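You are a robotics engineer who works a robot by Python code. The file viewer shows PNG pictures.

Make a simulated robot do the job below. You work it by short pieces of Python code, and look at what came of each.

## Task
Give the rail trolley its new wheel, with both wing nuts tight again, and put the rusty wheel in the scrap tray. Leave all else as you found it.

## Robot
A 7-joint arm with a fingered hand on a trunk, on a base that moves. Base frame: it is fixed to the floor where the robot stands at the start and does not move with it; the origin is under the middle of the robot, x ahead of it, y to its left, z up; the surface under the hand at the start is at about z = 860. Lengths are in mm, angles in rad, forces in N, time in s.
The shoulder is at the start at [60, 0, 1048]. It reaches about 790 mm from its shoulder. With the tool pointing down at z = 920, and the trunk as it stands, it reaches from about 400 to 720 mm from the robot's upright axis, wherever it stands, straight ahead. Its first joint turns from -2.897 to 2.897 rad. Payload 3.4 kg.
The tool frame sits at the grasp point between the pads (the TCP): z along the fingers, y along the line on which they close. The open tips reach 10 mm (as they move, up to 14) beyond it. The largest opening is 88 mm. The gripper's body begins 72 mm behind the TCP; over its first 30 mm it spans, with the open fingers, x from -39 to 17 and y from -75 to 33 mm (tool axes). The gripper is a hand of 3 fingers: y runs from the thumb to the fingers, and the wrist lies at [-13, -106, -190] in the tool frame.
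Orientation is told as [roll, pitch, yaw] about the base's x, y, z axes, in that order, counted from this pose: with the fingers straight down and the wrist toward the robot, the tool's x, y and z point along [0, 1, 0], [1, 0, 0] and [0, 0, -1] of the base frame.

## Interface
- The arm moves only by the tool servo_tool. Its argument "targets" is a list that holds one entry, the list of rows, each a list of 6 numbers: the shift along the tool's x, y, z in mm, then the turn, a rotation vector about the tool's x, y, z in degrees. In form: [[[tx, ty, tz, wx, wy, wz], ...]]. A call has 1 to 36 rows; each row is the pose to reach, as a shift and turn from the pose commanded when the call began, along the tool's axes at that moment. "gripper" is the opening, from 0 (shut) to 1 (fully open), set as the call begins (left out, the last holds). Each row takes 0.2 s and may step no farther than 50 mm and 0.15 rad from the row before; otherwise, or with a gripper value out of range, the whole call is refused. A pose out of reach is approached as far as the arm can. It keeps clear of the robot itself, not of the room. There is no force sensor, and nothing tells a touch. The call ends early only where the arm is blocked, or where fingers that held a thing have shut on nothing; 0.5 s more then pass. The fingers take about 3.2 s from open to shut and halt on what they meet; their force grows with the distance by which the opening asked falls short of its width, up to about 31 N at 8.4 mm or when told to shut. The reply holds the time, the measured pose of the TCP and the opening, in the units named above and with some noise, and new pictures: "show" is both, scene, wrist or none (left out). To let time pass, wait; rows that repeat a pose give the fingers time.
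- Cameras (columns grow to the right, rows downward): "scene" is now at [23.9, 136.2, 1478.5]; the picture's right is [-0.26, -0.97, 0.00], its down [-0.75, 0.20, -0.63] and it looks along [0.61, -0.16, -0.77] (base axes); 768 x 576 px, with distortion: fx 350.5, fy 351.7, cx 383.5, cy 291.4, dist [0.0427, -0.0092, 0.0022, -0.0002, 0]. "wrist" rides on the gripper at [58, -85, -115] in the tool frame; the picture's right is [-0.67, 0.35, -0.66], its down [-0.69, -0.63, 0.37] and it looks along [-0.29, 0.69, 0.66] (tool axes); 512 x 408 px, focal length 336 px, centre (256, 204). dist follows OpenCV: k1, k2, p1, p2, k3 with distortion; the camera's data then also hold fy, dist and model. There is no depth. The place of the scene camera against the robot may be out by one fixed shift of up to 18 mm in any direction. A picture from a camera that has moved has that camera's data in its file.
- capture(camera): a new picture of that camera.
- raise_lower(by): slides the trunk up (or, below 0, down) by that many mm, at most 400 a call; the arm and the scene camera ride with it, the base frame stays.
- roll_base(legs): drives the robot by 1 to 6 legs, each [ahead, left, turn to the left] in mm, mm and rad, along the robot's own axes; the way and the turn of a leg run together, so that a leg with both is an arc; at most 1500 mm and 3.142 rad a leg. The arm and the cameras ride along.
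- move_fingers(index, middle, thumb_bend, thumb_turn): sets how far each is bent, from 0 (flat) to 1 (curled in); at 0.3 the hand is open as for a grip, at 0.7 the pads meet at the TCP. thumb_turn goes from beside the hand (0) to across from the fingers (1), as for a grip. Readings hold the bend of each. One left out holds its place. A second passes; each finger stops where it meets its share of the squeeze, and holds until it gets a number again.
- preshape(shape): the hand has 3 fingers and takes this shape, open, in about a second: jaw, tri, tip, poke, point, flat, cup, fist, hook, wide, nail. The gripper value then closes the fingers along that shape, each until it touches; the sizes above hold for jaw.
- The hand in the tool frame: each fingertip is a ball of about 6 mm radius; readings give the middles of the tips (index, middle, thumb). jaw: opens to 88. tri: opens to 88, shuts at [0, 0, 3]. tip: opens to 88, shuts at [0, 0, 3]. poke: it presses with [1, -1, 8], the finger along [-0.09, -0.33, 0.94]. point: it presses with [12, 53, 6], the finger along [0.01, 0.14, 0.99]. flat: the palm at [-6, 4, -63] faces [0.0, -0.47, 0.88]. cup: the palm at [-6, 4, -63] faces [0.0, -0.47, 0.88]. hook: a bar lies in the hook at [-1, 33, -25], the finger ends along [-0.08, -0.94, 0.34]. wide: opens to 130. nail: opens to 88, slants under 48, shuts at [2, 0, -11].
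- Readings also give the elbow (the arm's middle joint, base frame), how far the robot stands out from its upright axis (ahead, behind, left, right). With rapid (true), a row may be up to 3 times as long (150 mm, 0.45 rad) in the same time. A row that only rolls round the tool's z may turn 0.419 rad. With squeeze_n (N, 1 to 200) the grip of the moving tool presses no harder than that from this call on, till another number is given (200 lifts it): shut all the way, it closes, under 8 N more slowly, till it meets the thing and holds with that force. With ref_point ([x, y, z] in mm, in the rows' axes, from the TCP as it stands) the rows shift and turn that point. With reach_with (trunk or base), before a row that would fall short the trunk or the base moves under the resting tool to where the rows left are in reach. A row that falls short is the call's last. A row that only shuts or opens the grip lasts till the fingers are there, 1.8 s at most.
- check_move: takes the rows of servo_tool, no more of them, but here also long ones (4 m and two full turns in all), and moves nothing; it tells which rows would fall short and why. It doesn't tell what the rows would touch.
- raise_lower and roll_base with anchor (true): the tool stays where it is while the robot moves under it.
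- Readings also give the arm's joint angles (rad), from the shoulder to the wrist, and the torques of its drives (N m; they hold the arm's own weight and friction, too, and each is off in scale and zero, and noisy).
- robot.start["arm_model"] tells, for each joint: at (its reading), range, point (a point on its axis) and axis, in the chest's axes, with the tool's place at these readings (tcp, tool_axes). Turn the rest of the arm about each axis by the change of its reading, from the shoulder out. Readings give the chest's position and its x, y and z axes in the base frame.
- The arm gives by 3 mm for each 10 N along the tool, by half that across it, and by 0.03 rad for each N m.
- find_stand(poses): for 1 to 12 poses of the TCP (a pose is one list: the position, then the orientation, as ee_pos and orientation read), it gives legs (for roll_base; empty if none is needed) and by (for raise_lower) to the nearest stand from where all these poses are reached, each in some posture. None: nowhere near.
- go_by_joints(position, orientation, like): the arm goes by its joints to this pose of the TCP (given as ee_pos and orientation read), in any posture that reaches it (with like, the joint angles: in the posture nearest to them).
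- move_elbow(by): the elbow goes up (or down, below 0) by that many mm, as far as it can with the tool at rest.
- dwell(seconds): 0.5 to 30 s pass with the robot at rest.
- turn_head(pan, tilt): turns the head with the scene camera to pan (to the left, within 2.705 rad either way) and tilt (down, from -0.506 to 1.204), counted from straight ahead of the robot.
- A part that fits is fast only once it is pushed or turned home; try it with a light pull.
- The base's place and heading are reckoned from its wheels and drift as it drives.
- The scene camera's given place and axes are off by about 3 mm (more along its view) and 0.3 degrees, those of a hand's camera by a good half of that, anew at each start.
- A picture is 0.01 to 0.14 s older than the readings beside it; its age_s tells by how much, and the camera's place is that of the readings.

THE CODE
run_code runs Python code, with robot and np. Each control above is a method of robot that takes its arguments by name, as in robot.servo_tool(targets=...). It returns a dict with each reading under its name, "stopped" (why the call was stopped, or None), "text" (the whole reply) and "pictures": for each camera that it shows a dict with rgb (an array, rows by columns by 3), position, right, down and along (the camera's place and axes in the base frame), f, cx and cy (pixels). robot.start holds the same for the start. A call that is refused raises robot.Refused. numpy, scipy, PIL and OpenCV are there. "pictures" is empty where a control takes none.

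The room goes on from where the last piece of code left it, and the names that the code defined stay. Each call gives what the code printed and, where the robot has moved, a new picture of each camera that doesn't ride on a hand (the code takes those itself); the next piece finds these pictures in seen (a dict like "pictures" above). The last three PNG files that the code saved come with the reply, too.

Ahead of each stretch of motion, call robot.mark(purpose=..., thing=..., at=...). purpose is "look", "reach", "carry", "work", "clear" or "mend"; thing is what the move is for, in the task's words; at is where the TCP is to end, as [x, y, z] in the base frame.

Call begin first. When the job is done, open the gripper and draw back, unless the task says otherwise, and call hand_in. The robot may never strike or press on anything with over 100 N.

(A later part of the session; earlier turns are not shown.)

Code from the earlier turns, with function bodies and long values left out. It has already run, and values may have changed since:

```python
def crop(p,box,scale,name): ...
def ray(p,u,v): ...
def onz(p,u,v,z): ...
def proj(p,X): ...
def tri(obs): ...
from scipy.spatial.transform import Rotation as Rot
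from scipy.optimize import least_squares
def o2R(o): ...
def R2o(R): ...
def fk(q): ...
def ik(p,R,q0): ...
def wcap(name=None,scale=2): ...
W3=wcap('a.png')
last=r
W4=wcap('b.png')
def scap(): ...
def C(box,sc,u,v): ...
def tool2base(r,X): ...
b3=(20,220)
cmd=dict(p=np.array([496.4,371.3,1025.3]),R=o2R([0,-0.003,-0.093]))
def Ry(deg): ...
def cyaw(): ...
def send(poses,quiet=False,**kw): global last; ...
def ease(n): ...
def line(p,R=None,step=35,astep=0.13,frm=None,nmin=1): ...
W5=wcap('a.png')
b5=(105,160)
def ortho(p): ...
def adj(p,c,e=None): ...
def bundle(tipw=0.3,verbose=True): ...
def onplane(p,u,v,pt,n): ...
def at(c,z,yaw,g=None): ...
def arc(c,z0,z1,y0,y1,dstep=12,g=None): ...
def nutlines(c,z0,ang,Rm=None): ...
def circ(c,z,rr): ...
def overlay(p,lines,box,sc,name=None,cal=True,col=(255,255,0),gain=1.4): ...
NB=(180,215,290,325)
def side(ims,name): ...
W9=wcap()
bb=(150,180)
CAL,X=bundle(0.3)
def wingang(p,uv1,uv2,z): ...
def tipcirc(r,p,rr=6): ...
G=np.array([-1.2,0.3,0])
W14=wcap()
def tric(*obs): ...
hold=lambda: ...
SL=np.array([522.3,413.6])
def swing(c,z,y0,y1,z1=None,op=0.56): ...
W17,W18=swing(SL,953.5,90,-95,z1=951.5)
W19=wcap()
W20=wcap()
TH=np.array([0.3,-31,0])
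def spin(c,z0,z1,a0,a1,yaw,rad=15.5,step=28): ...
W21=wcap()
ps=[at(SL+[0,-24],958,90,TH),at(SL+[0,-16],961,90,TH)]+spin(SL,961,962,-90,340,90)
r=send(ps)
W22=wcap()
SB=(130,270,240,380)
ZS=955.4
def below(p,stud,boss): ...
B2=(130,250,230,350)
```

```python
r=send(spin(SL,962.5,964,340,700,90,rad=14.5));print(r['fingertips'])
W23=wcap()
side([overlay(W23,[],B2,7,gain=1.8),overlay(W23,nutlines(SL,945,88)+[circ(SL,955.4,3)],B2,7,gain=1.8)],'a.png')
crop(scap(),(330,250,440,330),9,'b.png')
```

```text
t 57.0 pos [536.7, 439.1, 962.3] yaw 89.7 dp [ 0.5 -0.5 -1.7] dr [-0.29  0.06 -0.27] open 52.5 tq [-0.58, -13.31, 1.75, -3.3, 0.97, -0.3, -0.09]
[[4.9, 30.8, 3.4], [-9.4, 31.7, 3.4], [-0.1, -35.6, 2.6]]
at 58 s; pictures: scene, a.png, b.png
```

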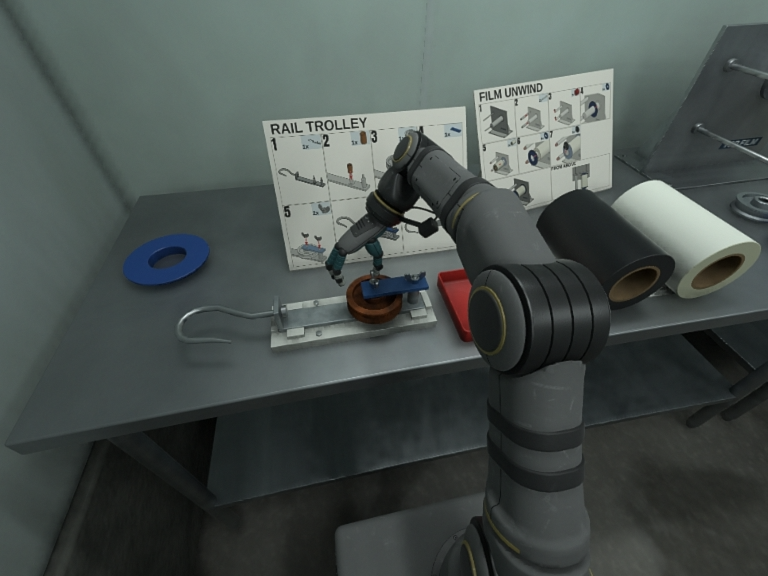

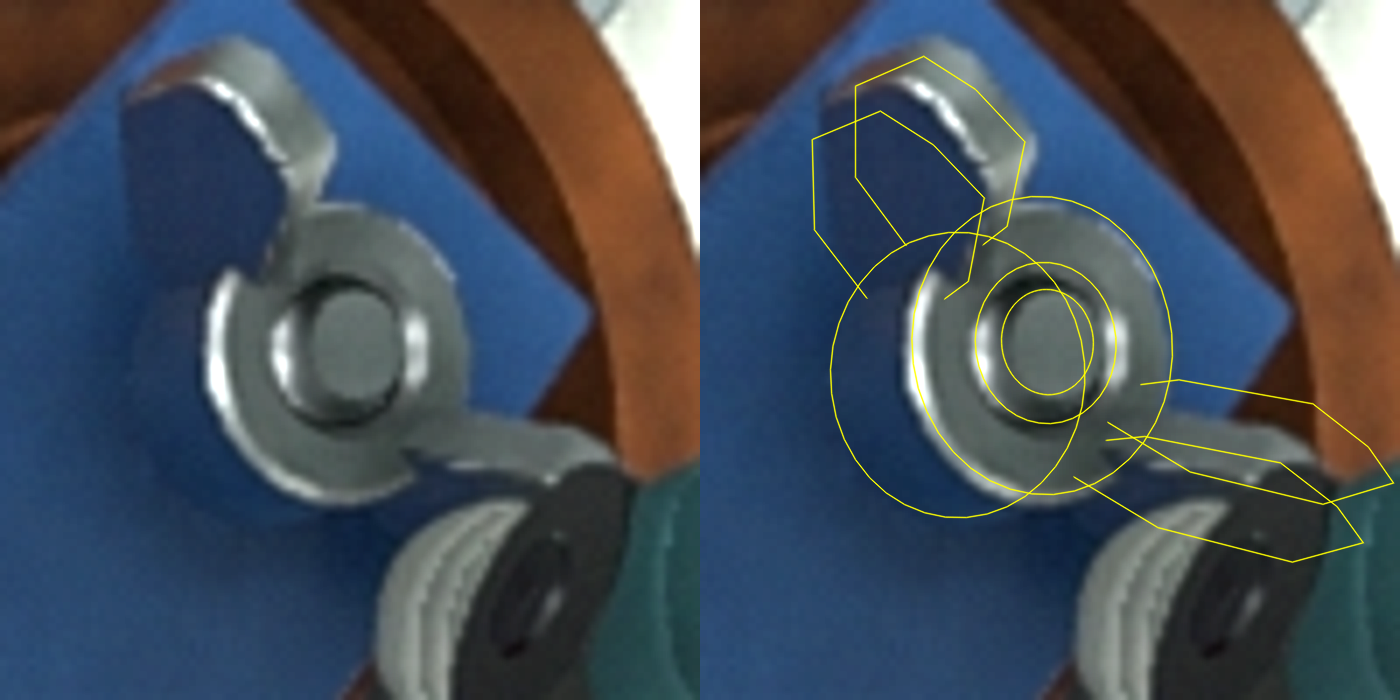

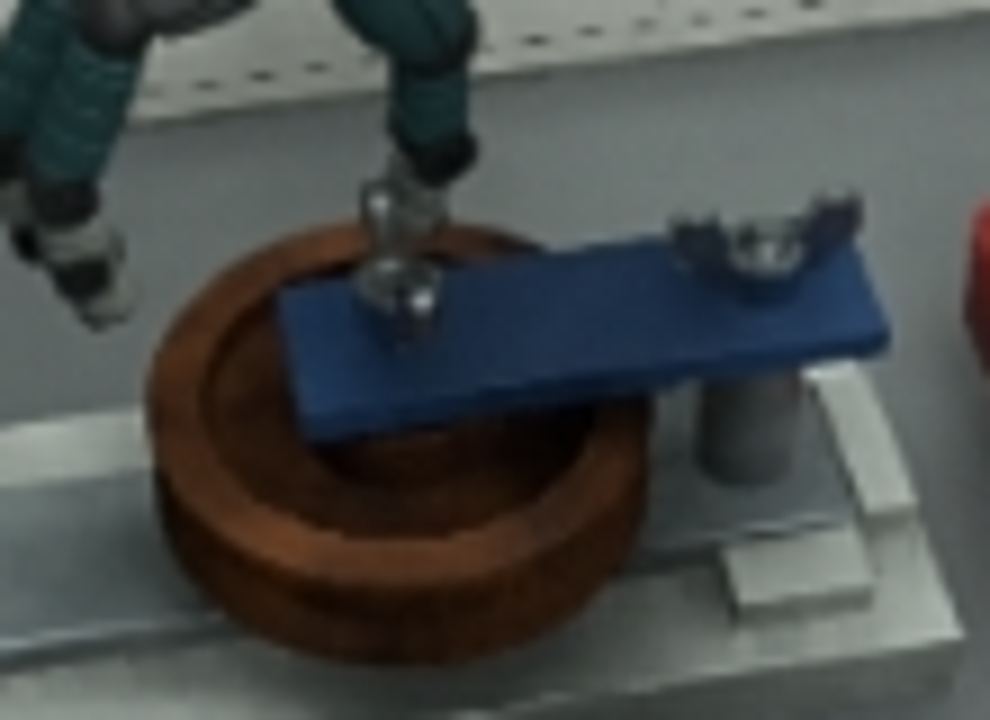

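```python
r=send(spin(SL,964,965.5,340,700,90,rad=14.5));print(r['fingertips'])
W24=wcap()
side([overlay(W24,[],B2,7,gain=1.8),overlay(W24,nutlines(SL,946,88)+[circ(SL,955.4,3)],B2,7,gain=1.8)],'a.png')
```

```text
t 60.9 pos [537.2, 440.6, 965.6] yaw 90.0 dp [1.  1.  0.1] dr [-0.11  0.06  0.01] open 49.2 tq [0.06, -13.58, 1.07, -3.03, 0.55, -0.09, -0.02]
[[4.9, 30.8, 3.4], [-9.4, 31.7, 3.4], [0.0, -31.7, 2.7]]
at 61 s; pictures: scene, a.png
```

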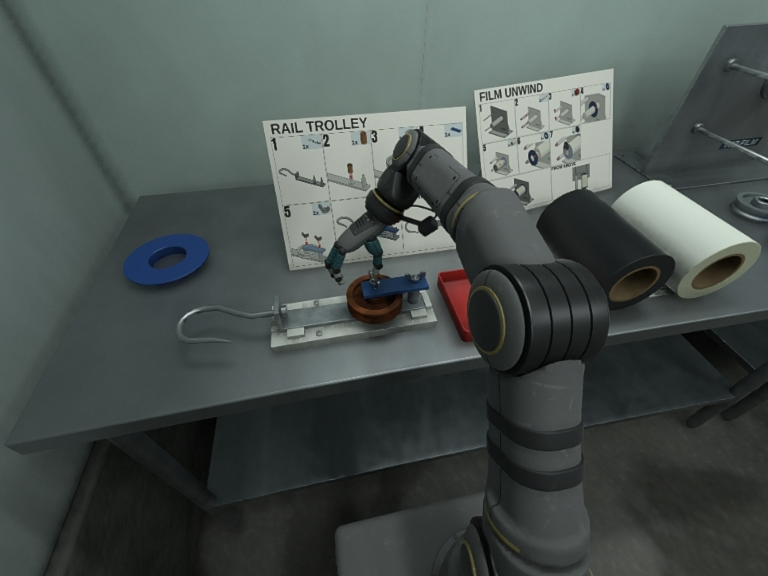

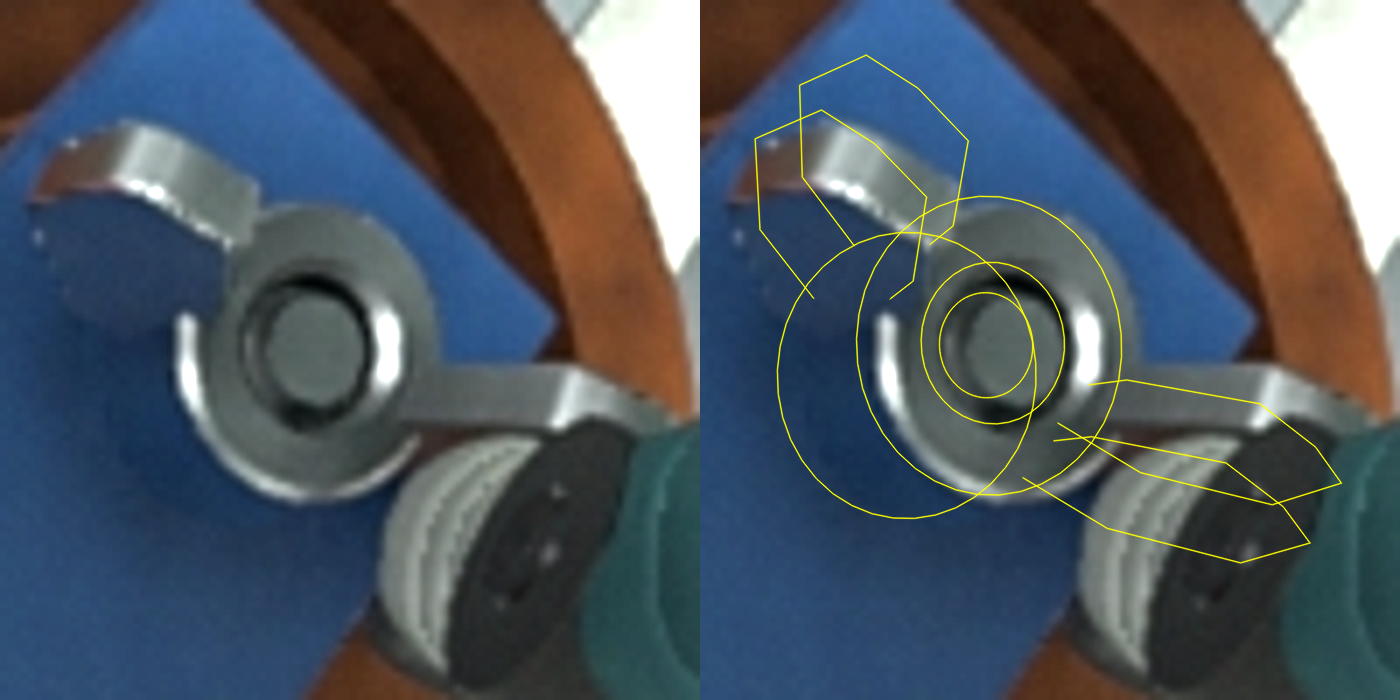

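```python
robot.mark(purpose='reach',thing='wing nut',at=[522.5,413.6,955.3])
SL=np.array([522.4,413.7])
r=send(line(*at(SL,955.3,104),step=9))
W25=wcap()
r=send(hold(),gripper=0.0,squeeze_n=9);print(r['fingertips'])
W26=wcap()
robot.mark(purpose='carry',thing='wing nut',at=[620,400,871])
r=send([at(SL,957.5,104),at(SL,960,104)])
W27=wcap()
side([overlay(W25,nutlines(SL,945.1,105),NB,5),overlay(W26,[],NB,5),overlay(W27,[],NB,5)],'a.png')
crop(W27,(0,0,512,408),2,'b.png')
```

```text
t 62.4 pos [521.6, 413.3, 954.3] yaw 103.8 dp [ 0.3  0.2 -1. ] dr [-0.06 -0.01 -0.24] open 48.9 tq [0.31, -13.79, 0.97, -3.25, 0.33, 0.1, -0.03]
t 65.0 pos [521.5, 413.3, 954.3] yaw 103.6 dp [ 0.2  0.2 -1. ] dr [-0.06 -0.01 -0.35] open 12.4 tq [0.29, -14.7, 0.97, -3.21, 0.42, -0.05, -0.01]
[[4.7, 10.1, 3.4], [-9.9, 10.6, 3.4], [0.3, -11.7, 1.1]]
t 66.0 pos [521.1, 413.6, 960.4] yaw 103.6 dp [-0.2  0.5  0.4] dr [-0.06 -0.01 -0.35] open 12.0 tq [0.67, -15.21, 0.91, -3.04, 0.51, 0.02, -0.05]
at 66 s; pictures: scene, a.png, b.png
```

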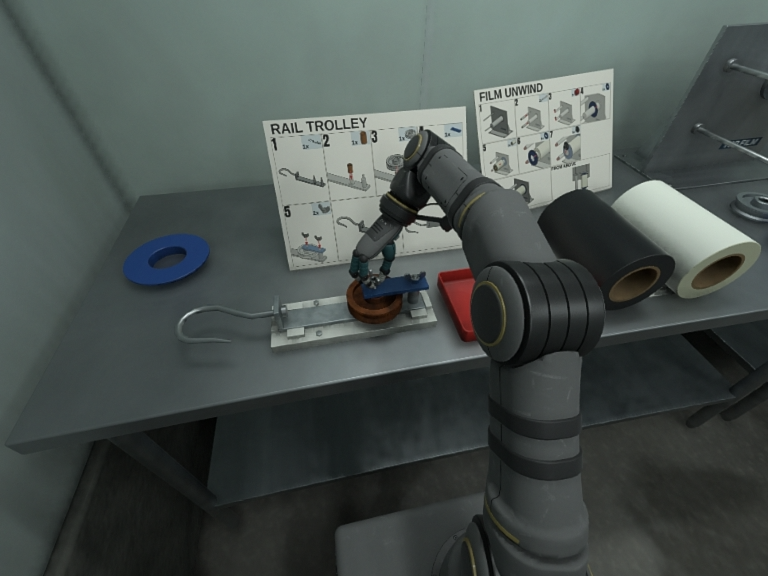

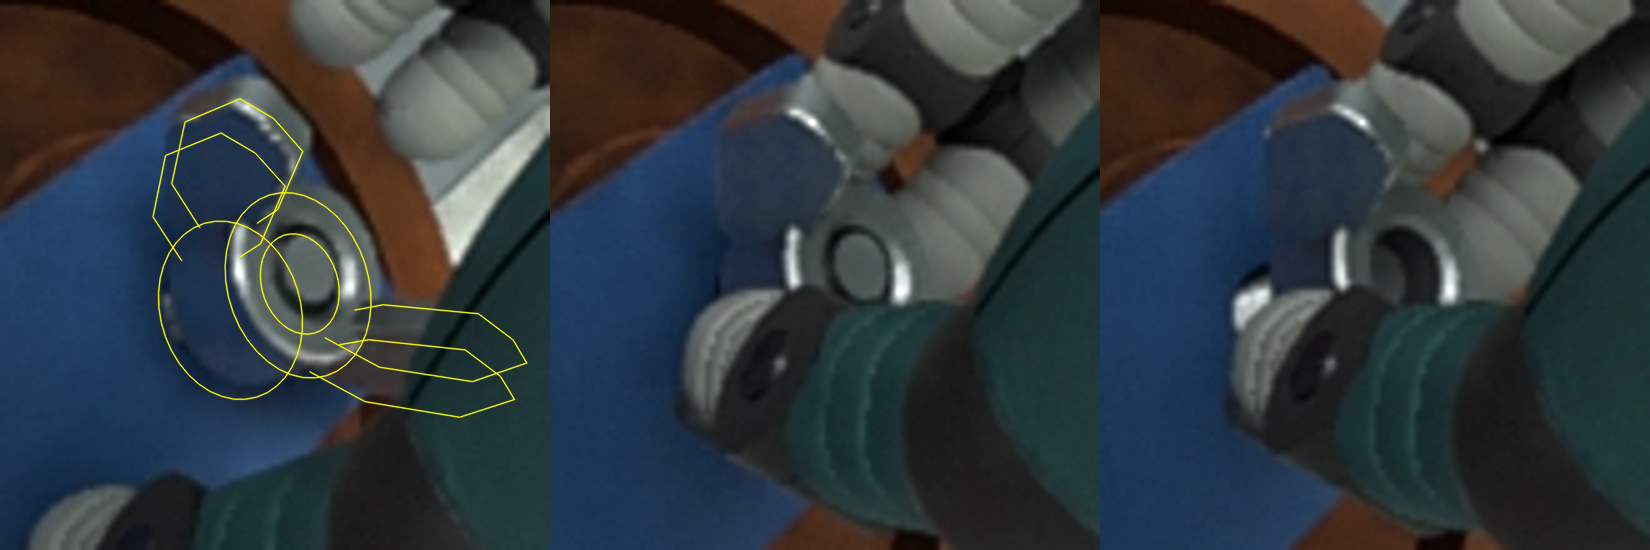

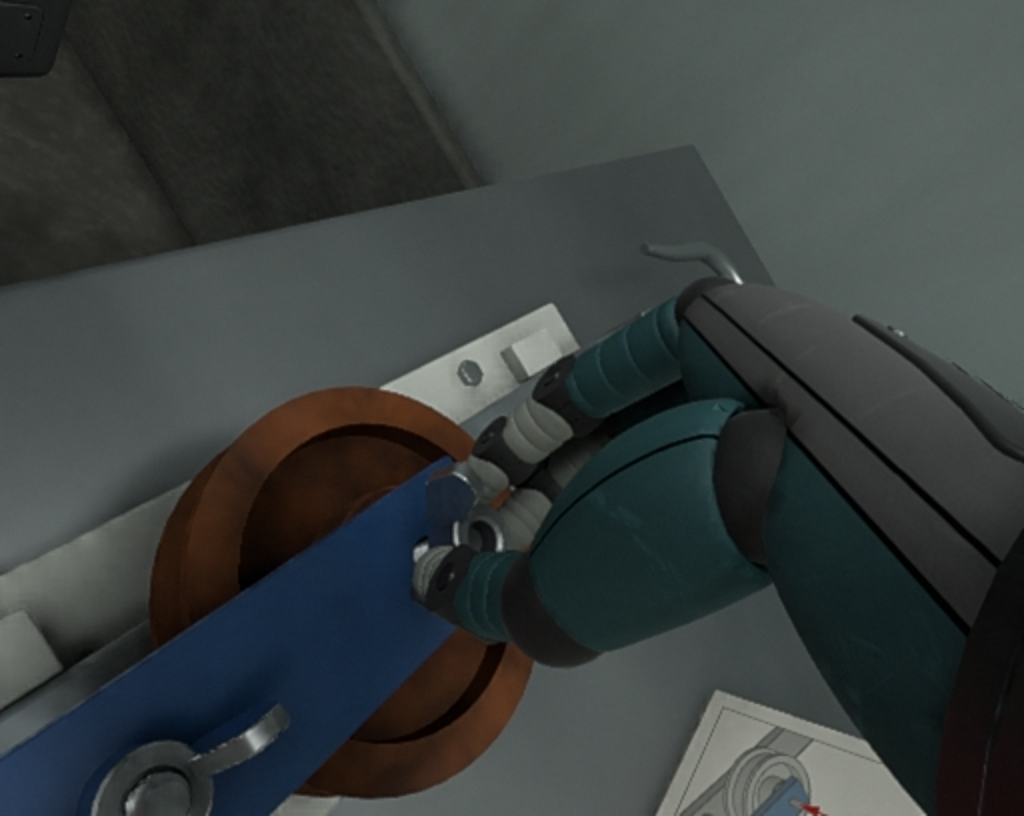

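```python
O=(0,0)
print(tric((W3,C(O,2,83,179)),(W4,C(O,2,128,59)),(W27,C(O,2,717,690))))
def wz(p,box,sc,u,v,z): return onz(adj(p,CAL),*C(box,sc,u,v),z).round(1)
print('card R',wz(W5,O,2,301,50,860),'jig FR',tric((W3,C(b3,7,1025,612)),(W5,C(b5,6,325,38))))
print('jig NR',wz(W3,O,2,218,793,875),'tray',[wz(W5,O,2,*uv,890) for uv in[(331,285),(506,118),(654,292),(535,492)]])
def check(poses):
    rows=[list(map(float,np.r_[cmd['R'].T@(p-cmd['p']),np.degrees(Rot.from_matrix(cmd['R'].T@R).as_rotvec())])) for p,R in poses]
    print(robot.check_move(targets=[rows])['text'])
check([at(SL,975,104),at([615,405],960,80),at([622,405],870,70)])
```

```text
(array([701.358, 558.477, 864.582]), [0.23293630959914108, 0.6708600410356446, 0.49088530325390595])
card R [662.4 134.2 860. ] jig FR (array([562.051, 299.635, 878.251]), [0.35818266030314216, 0.35818266030299295])
jig NR [463.  309.1 875. ] tray [array([571.5, 283.6, 890. ]), array([552.4,  66.5, 890. ]), array([392.6,  76.4, 890. ]), array([435.2, 298.6, 890. ])]
every row is in reach
fingertips at the last pose, as now bent (base frame): [[620.0, 416.0, 866.0], [634.0, 411.0, 866.0], [616.0, 394.0, 868.0]]
at 66 s; pictures: scene
```

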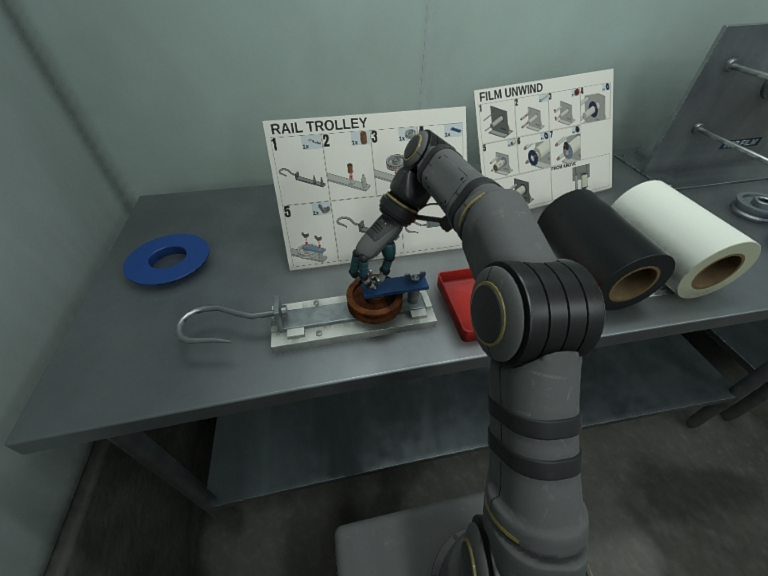

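```python
def curve(wps,step=30,astep=7.5,g=None,rc=25):
    # wps: (x,y,z,yaw) of the held point; rounded corners, eased timing
    gg=G if g is None else g
    P=[np.r_[cmd['p']+cmd['R']@gg,cyaw()]]+[np.array(w,float) for w in wps]
    D=[P[0]]
    for i in range(1,len(P)-1):
        a,b,c=P[i-1],P[i],P[i+1]
        fa=min(.5,rc/max(1e-6,np.linalg.norm((a-b)[:3])));fc=min(.5,rc/max(1e-6,np.linalg.norm((c-b)[:3])))
        A=b+(a-b)*fa;Cc=b+(c-b)*fc
        D+=[(1-t)**2*A+2*t*(1-t)*b+t*t*Cc for t in np.linspace(0,1,12)]
    D=np.array(D+[P[-1]]);d=np.diff(D,axis=0)
    S=np.r_[0,np.cumsum(np.maximum(np.linalg.norm(d[:,:3],axis=1)/step,abs(d[:,3])/astep)+1e-9)]
    n=max(1,int(np.ceil(1.25*S[-1])))
    Q=np.array([np.interp(ease(n)*S[-1],S,D[:,k]) for k in range(4)]).T
    return [at(q,q[2],q[3],gg) for q in Q]
class frm:
    def __init__(s,pose): s.pose=pose
    def __enter__(s): s.old=dict(cmd); cmd['p'],cmd['R']=s.pose
    def __exit__(s,*a): cmd.update(s.old)
NL=np.array([630,430.]);NR=np.array([623,355.])
ps=[at(SL,964,104),at(SL,971,104)]
with frm(ps[-1]): ps+=curve([(*SL,980,104),(*NL,975,90),(*NL,885,90)])
r=send(ps)
W28=wcap('a.png')
```

```text
t 68.1 pos [599.8, 426.0, 974.5] yaw 93.8 dp [-29.   -3.7  89.5] dr [0.05 0.17 3.79] open 10.9 tq [0.15, -17.9, 0.85, -2.87, 0.51, -0.08, -0.03]
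at 68 s; pictures: scene, a.png
```

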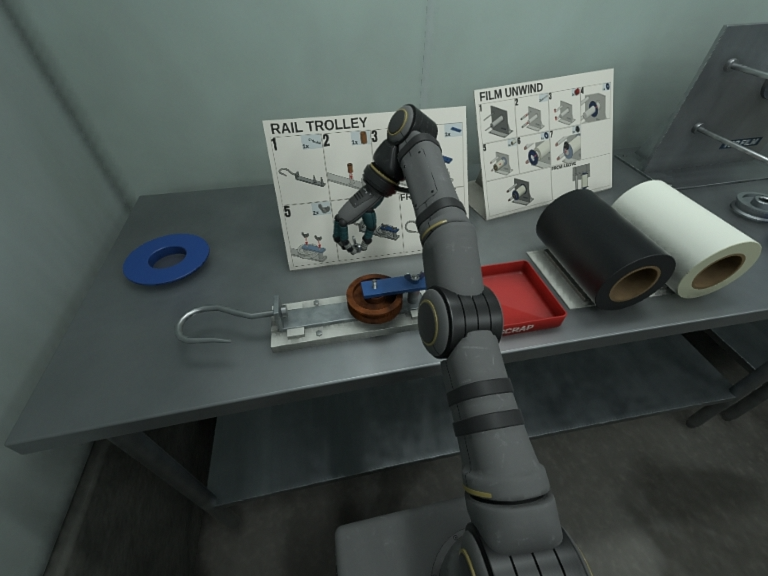

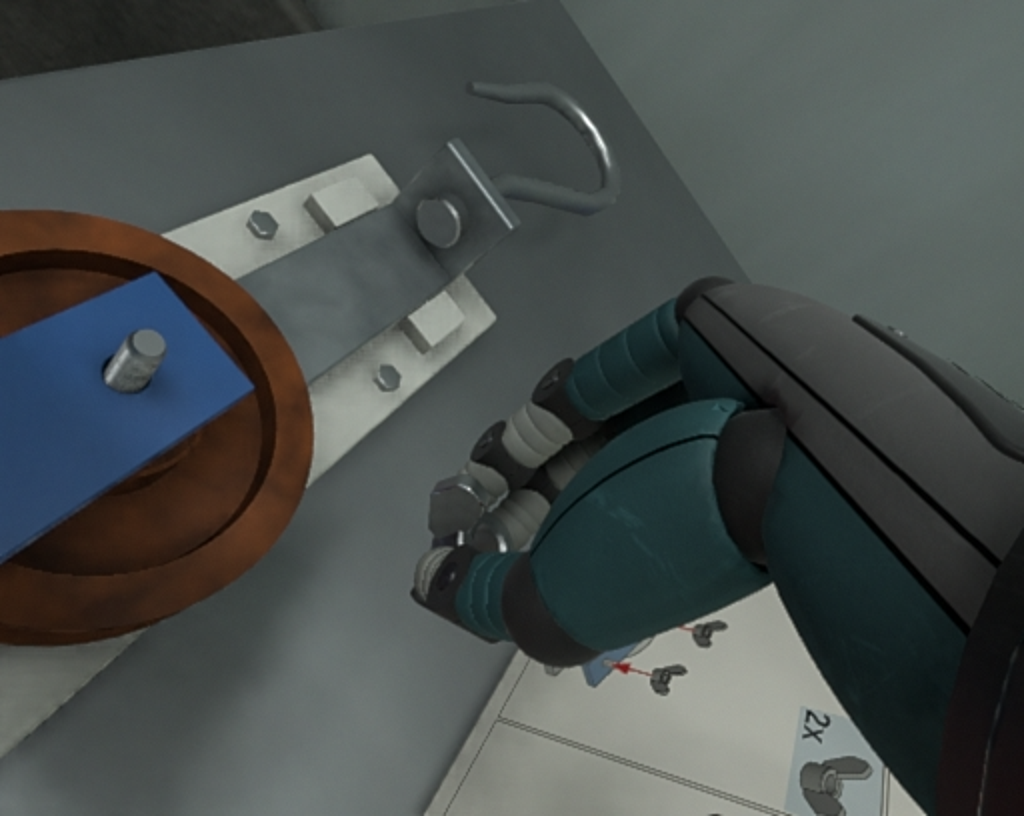

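```python
print(last['text'])
for p,R in ps: print(p.round(1),np.degrees(R2o(R)[2]).round(1))
W29=wcap()
side([overlay(W27,[],NB,6,gain=1.8),overlay(W29,[],NB,6,gain=1.8)],'a.png')
```

```text
time_s: 68.1
ee_pos: [599.8, 426.0, 974.5]
orientation: [0.003, -0.001, 1.637]
opening: 10.9
shape: jaw
bend: [0.69, 0.66, 0.64, 1.0]
fingertips: [[4.9, 8.3, 4.0], [-9.1, 10.2, 2.5], [0.2, -12.0, 2.6]]
joint angles: [0.065, 1.052, 0.22, 0.248, 0.478, 1.894, -1.531]
joint torques: [0.15, -17.9, 0.85, -2.87, 0.51, -0.08, -0.03]
elbow: [333.7, 356.0, 1046.7]
out of reach, approached as far as the arm can: row 7 (row 7: the arm is stretched; short by 26.0 mm and 0.052 rad)
joints allow a turn about the tool's z of: [0.0, 0.0]
trunk travel left (down, up): [-421.0, 169.0]
robot x, y, heading: [30.1, 392.4, -0.095]
stands out: [636.0, 245.0, 261.0, 260.0]
chest position: [32.6, 393.1, 946.9]
chest axes: [[0.9955, -0.0943, -0.0002], [0.0943, 0.9955, -0.0005], [0.0002, 0.0005, 1.0]]
head pan, tilt: [-0.201, 0.799]
[521.3 413.1 964. ] 104.0
[521.3 413.1 971. ] 104.0
[529.7 414.4 978.8] 102.9
[549.3 417.4 978.7] 100.3
[572.9 421.1 977.6] 97.3
[598.9 425.1 976.4] 93.9
[623.4 428.9 968.1] 90.7
[628.8 429.7 943. ] 90.0
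[628.8 429.7 919.1] 90.0
[628.8 429.7 899.2] 90.0
[628.8 429.7 885. ] 90.0
at 68 s; pictures: a.png
```

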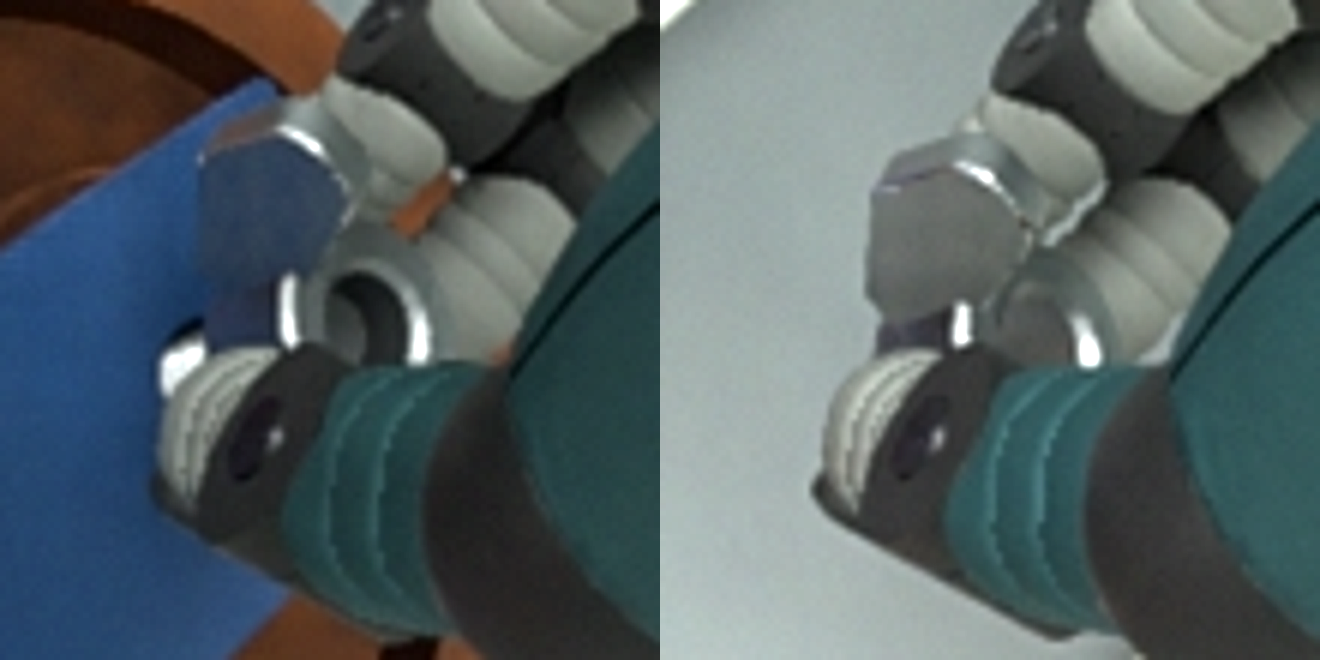

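```python
import re,json
def resync():
    rng=np.random.default_rng(1);rows=[];Y=[]
    for i in range(16):
        row=np.r_[rng.uniform(-300,300,3),rng.uniform(-100,100,3)]
        t=robot.check_move(targets=[[list(map(float,row))]])['text']
        m=re.search(r'base frame\): (\[\[.*\]\])',t)
        if m: rows.append(row);Y.append(json.loads(m.group(1)))
    p0=np.array(last['ee_pos']);Ra=o2R(last['orientation'])
    def f(x):
        R=Rot.from_rotvec(x[3:6]).as_matrix()@Ra;ft=x[6:].reshape(3,3)
        return np.concatenate([(p0+x[:3]+(r_[:3]+ft@Rot.from_rotvec(np.radians(r_[3:])).as_matrix().T)@R.T-y).ravel() for r_,y in zip(rows,Y)])
    q=least_squares(f,np.r_[np.zeros(6),np.ravel(last['fingertips'])])
    print('resync',len(rows),q.x[:6],q.fun.std())
    if q.fun.std()<1: cmd['p']=p0+q.x[:3];cmd['R']=Rot.from_rotvec(q.x[3:6]).as_matrix()@Ra
    else: cmd['p']=p0;cmd['R']=Ra
resync();print(cmd['p'],R2o(cmd['R']))
def rowsof(poses): return [list(map(float,np.r_[cmd['R'].T@(p-cmd['p']),np.degrees(Rot.from_matrix(cmd['R'].T@R).as_rotvec())])) for p,R in poses]
_send=send
def send(poses,**kw):
    t=robot.check_move(targets=[rowsof(poses)])['text']
    if 'every row is in reach' not in t: print(t); raise RuntimeError('not sent')
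    r=_send(poses,**kw)
    if 'out of reach' in r['text']: print(r['text']); resync(); raise RuntimeError('short')
    return r
NL=np.array([620,445.]);NR=np.array([612,370.])
ps=curve([(612,440,940,70),(*NL,885,70)])
check(ps)
```

```text
resync 16 [ 0.378 -0.752  0.794 -0.001 -0.001 -0.003] 0.27457423243772766
[600.178 425.248 975.294] [0.002 0.    1.634]
every row is in reach
fingertips at the last pose, as now bent (base frame): [[617.0, 455.0, 882.0], [631.0, 451.0, 882.0], [615.0, 434.0, 883.0]]
at 68 s; pictures: scene
```

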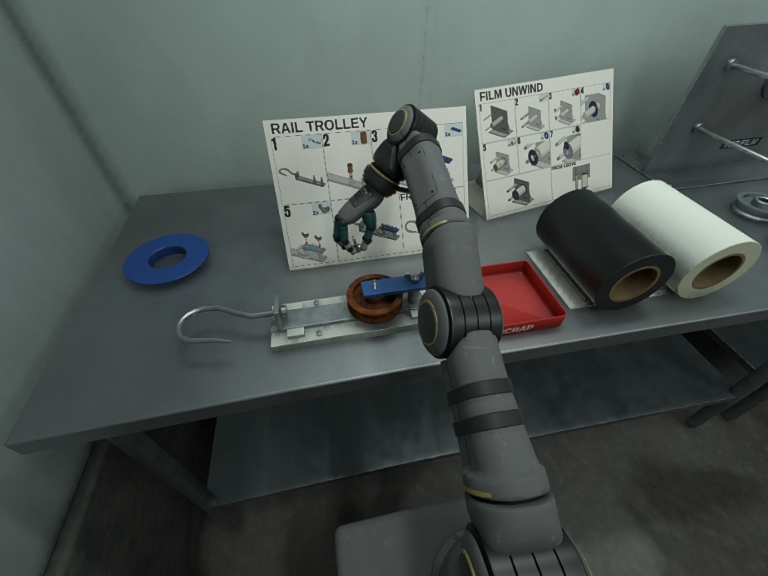

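```python
robot.mark(purpose='carry',thing='wing nut',at=[620,445,871])
r=send(ps)
W30=wcap('a.png')
crop(W28,(150,100,280,220),8,'b.png')
```

```text
t 69.9 pos [619.0, 443.6, 884.4] yaw 70.0 dp [ 0.2 -1.5 -0.6] dr [-0.08  0.27 -0.04] open 9.7 tq [0.11, -16.5, 1.29, -3.1, 0.45, -0.17, -0.02]
at 70 s; pictures: scene, a.png, b.png
```

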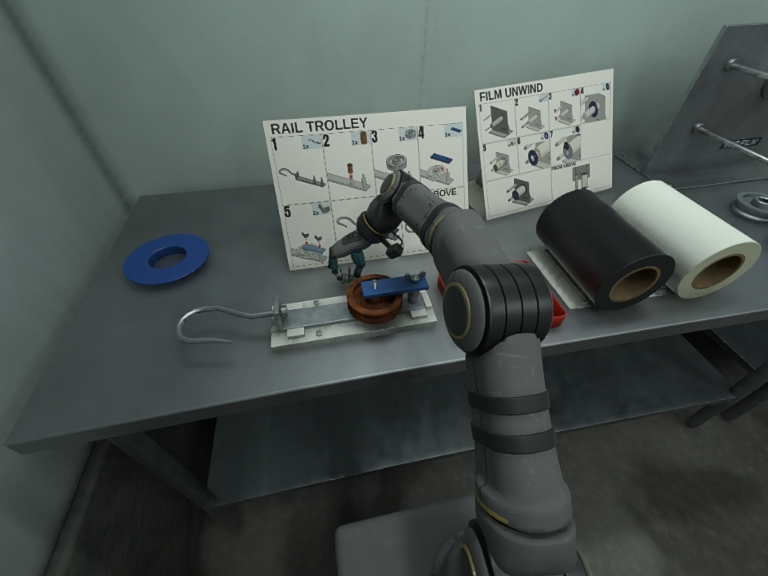

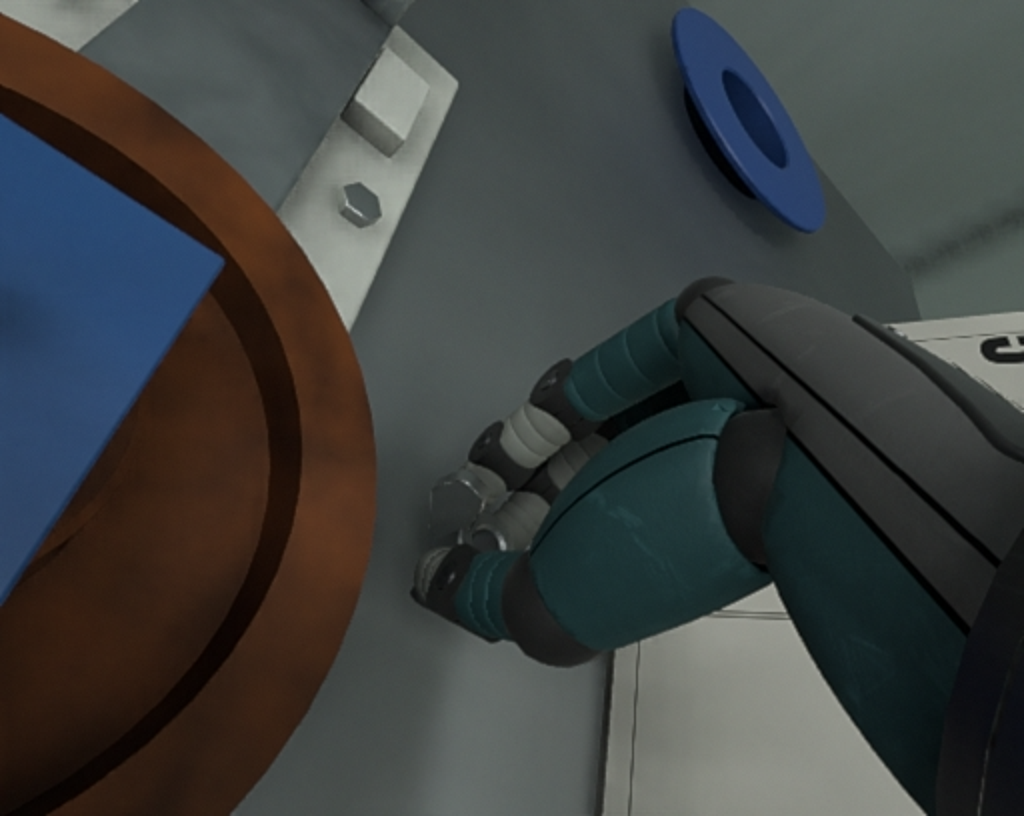

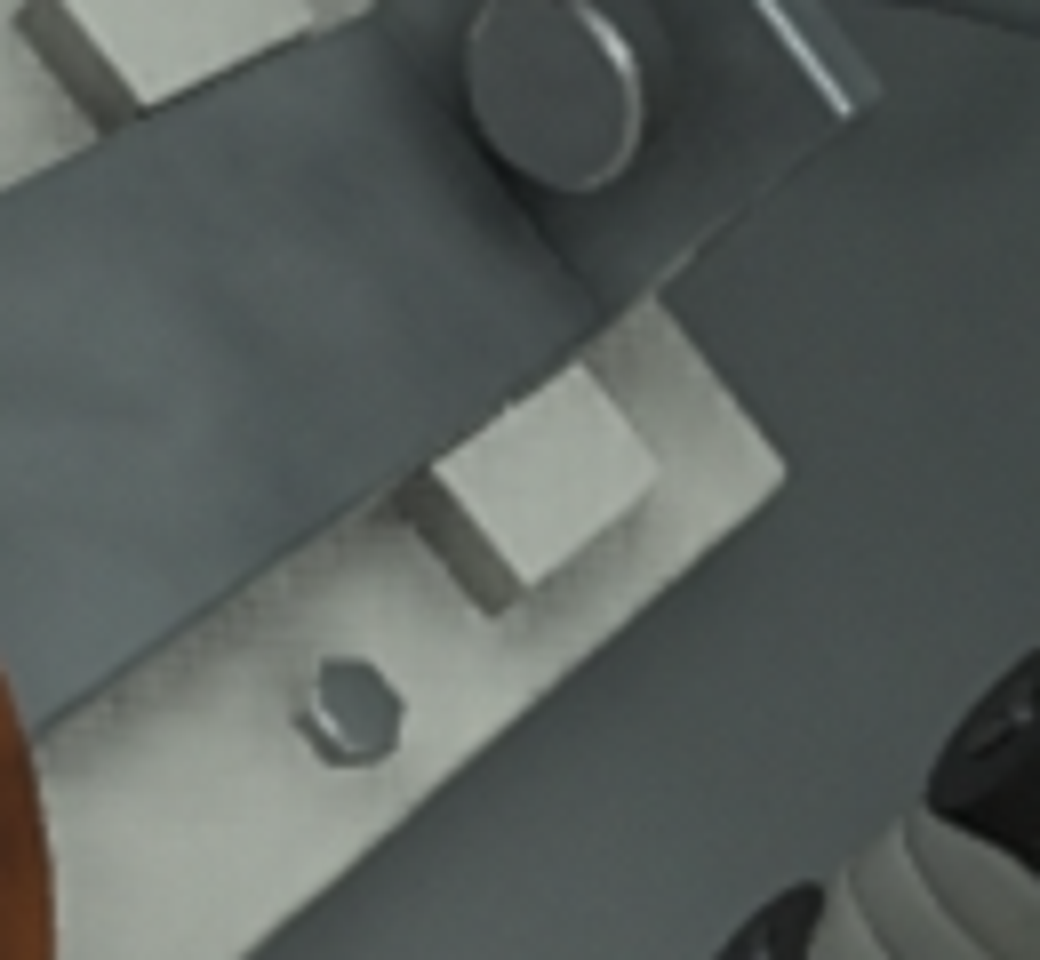

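```python
print(tric((W28,C(O,2,496,317)),(W30,C(O,2,458,84))),tric((W28,C(O,2,253,386)),(W30,C(O,2,226,261))))
r=send([at(NL,z,70) for z in (880,875.5,872.5,870.5)])
W31=wcap()
side([overlay(W30,[],NB,6,gain=2.2),overlay(W31,[],NB,6,gain=2.2)],'a.png')
```

```text
(array([588.129, 597.538, 881.711]), [1.0406288411123008, 1.0406288411123268]) (array([540.727, 426.688, 950.573]), [0.541485067960638, 0.5414850679606404])
t 71.1 pos [618.6, 446.0, 871.1] yaw 70.0 dp [-0.2  0.9  0.6] dr [-0.08  0.27 -0.04] open 10.2 tq [-0.15, -16.31, 1.26, -3.29, 0.41, -0.14, 0.02]
at 71 s; pictures: scene, a.png
```

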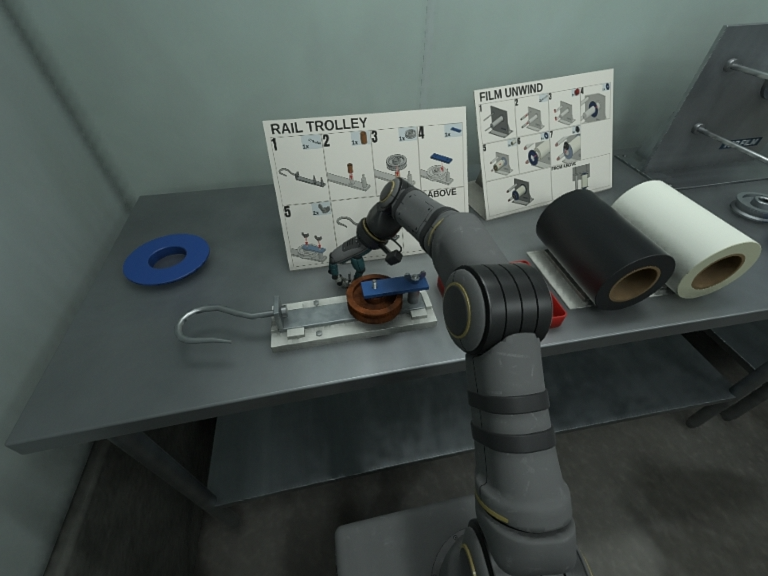

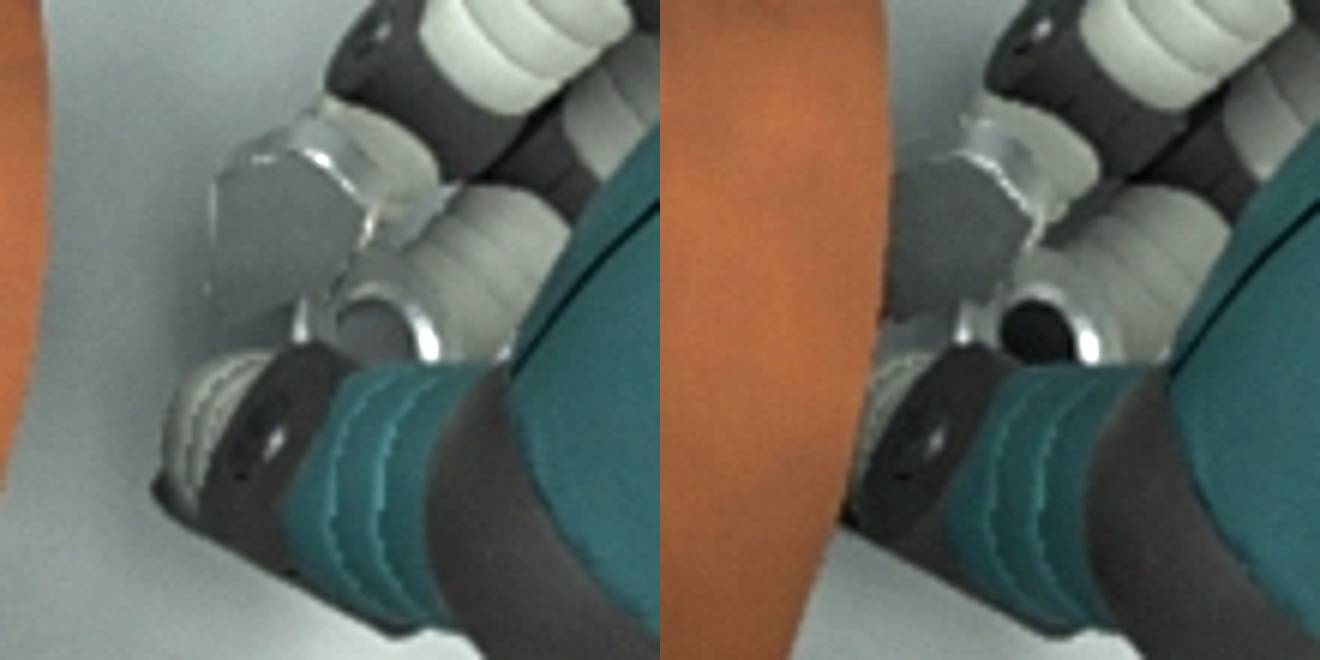

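```python
r=send([at(NL,869,70)])
W32=wcap()
side([overlay(W31,[],NB,6,gain=2.2),overlay(W32,[],NB,6,gain=2.2)],'a.png')
```

```text
t 71.7 pos [618.0, 445.5, 869.6] yaw 70.0 dp [-0.8  0.4  0.6] dr [-0.08  0.27 -0.04] open 10.2 tq [0.33, -16.11, 1.4, -2.93, 0.44, -0.16, -0.03]
at 72 s; pictures: scene, a.png
```

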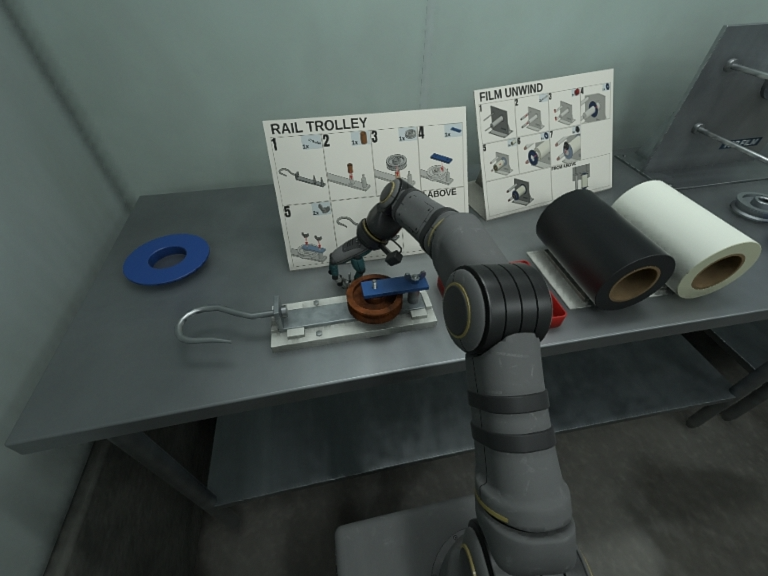

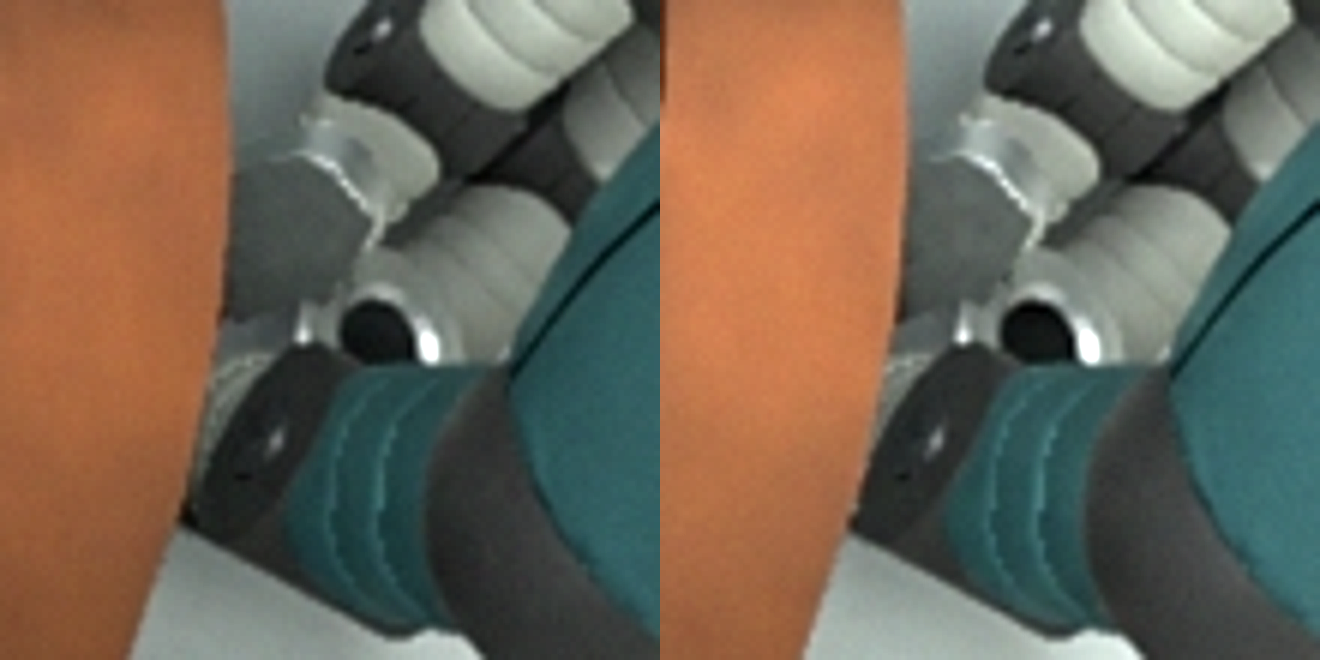

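```python
r=send([at(NL,867.3,70)])
W33=wcap()
side([overlay(W32,[],NB,6,gain=2.2),overlay(W33,[],NB,6,gain=2.2)],'a.png')
```

```text
t 72.4 pos [619.0, 445.3, 869.2] yaw 70.0 dp [0.2 0.2 1.9] dr [-0.12  0.17 -0.04] open 10.7 tq [-0.06, -13.55, 0.82, -2.07, -0.17, 0.04, 0.05]
at 72 s; pictures: scene, a.png
```

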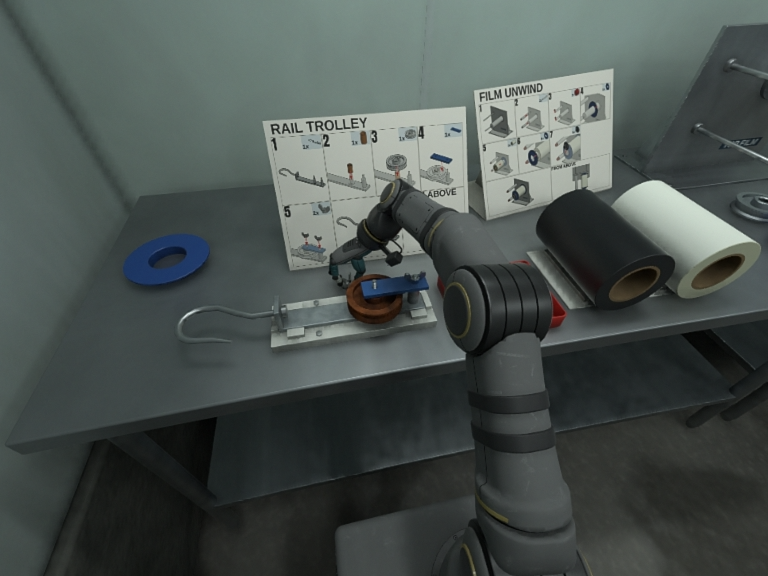

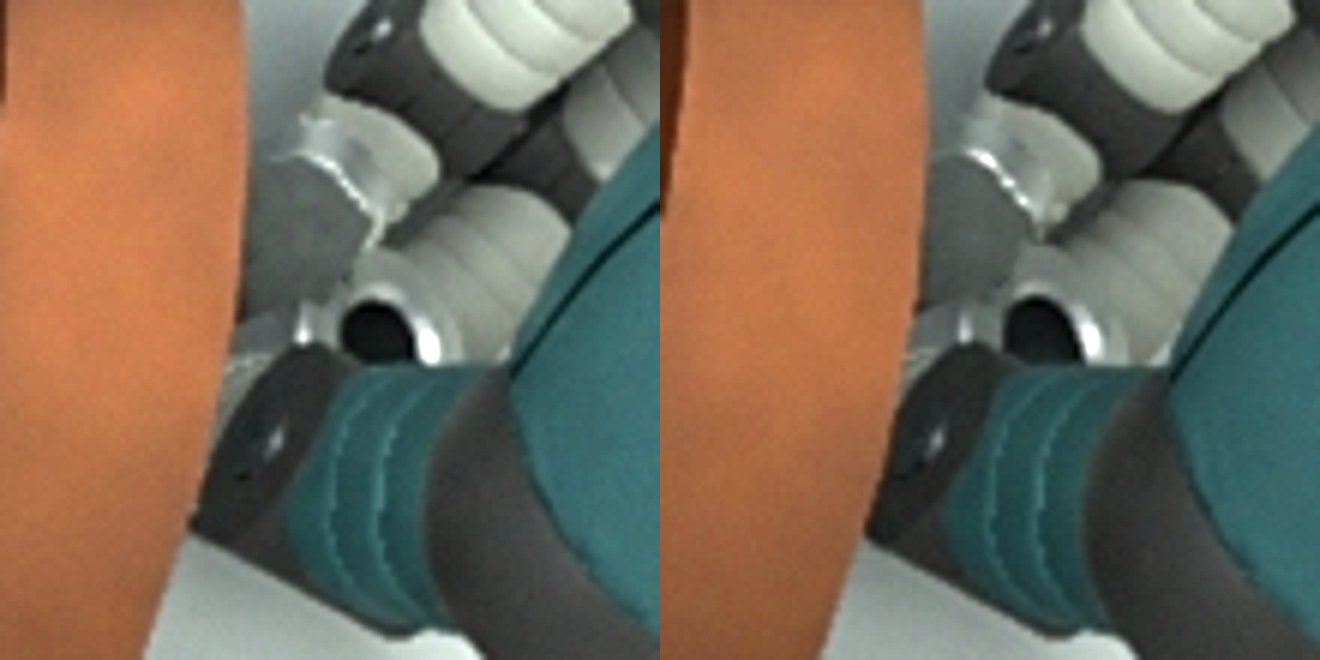

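```python
robot.mark(purpose='clear',thing='wing nut',at=[620,445,905])
r=send([at(NL,869,70)]*1+[at(NL,869.5,70),at(NL,870,70),at(NL,872,70),at(NL,880,70),at(NL,895,70),at(NL,915,70)],gripper=0.4)
W34=wcap('a.png')
robot.mark(purpose='reach',thing='wing nut',at=[516,338.4,950])
SR=np.array([516.2,338.6])
r=send(curve([(612,435,985,55),(*SR,992,8),(*SR,975,0)]))
W35=wcap()
overlay(W35,nutlines(SR,939.5,-5.5)+[circ(SR,955.4,3)],(130,200,310,380),6,'b.png');
```

```text
t 74.4 pos [619.3, 445.4, 915.5] yaw 70.0 dp [0.5 0.3 0.5] dr [-0.08  0.27 -0.04] open 35.5 tq [0.01, -15.79, 1.2, -3.34, 0.43, -0.07, 0.04]
t 77.4 pos [516.5, 340.5, 974.5] yaw 0.2 dp [ 0.6  0.7 -0.5] dr [ 0.06 -0.11  0.23] open 35.5 tq [0.08, -7.44, 0.33, -3.28, -0.01, -0.47, 0.03]
at 77 s; pictures: scene, a.png, b.png
```

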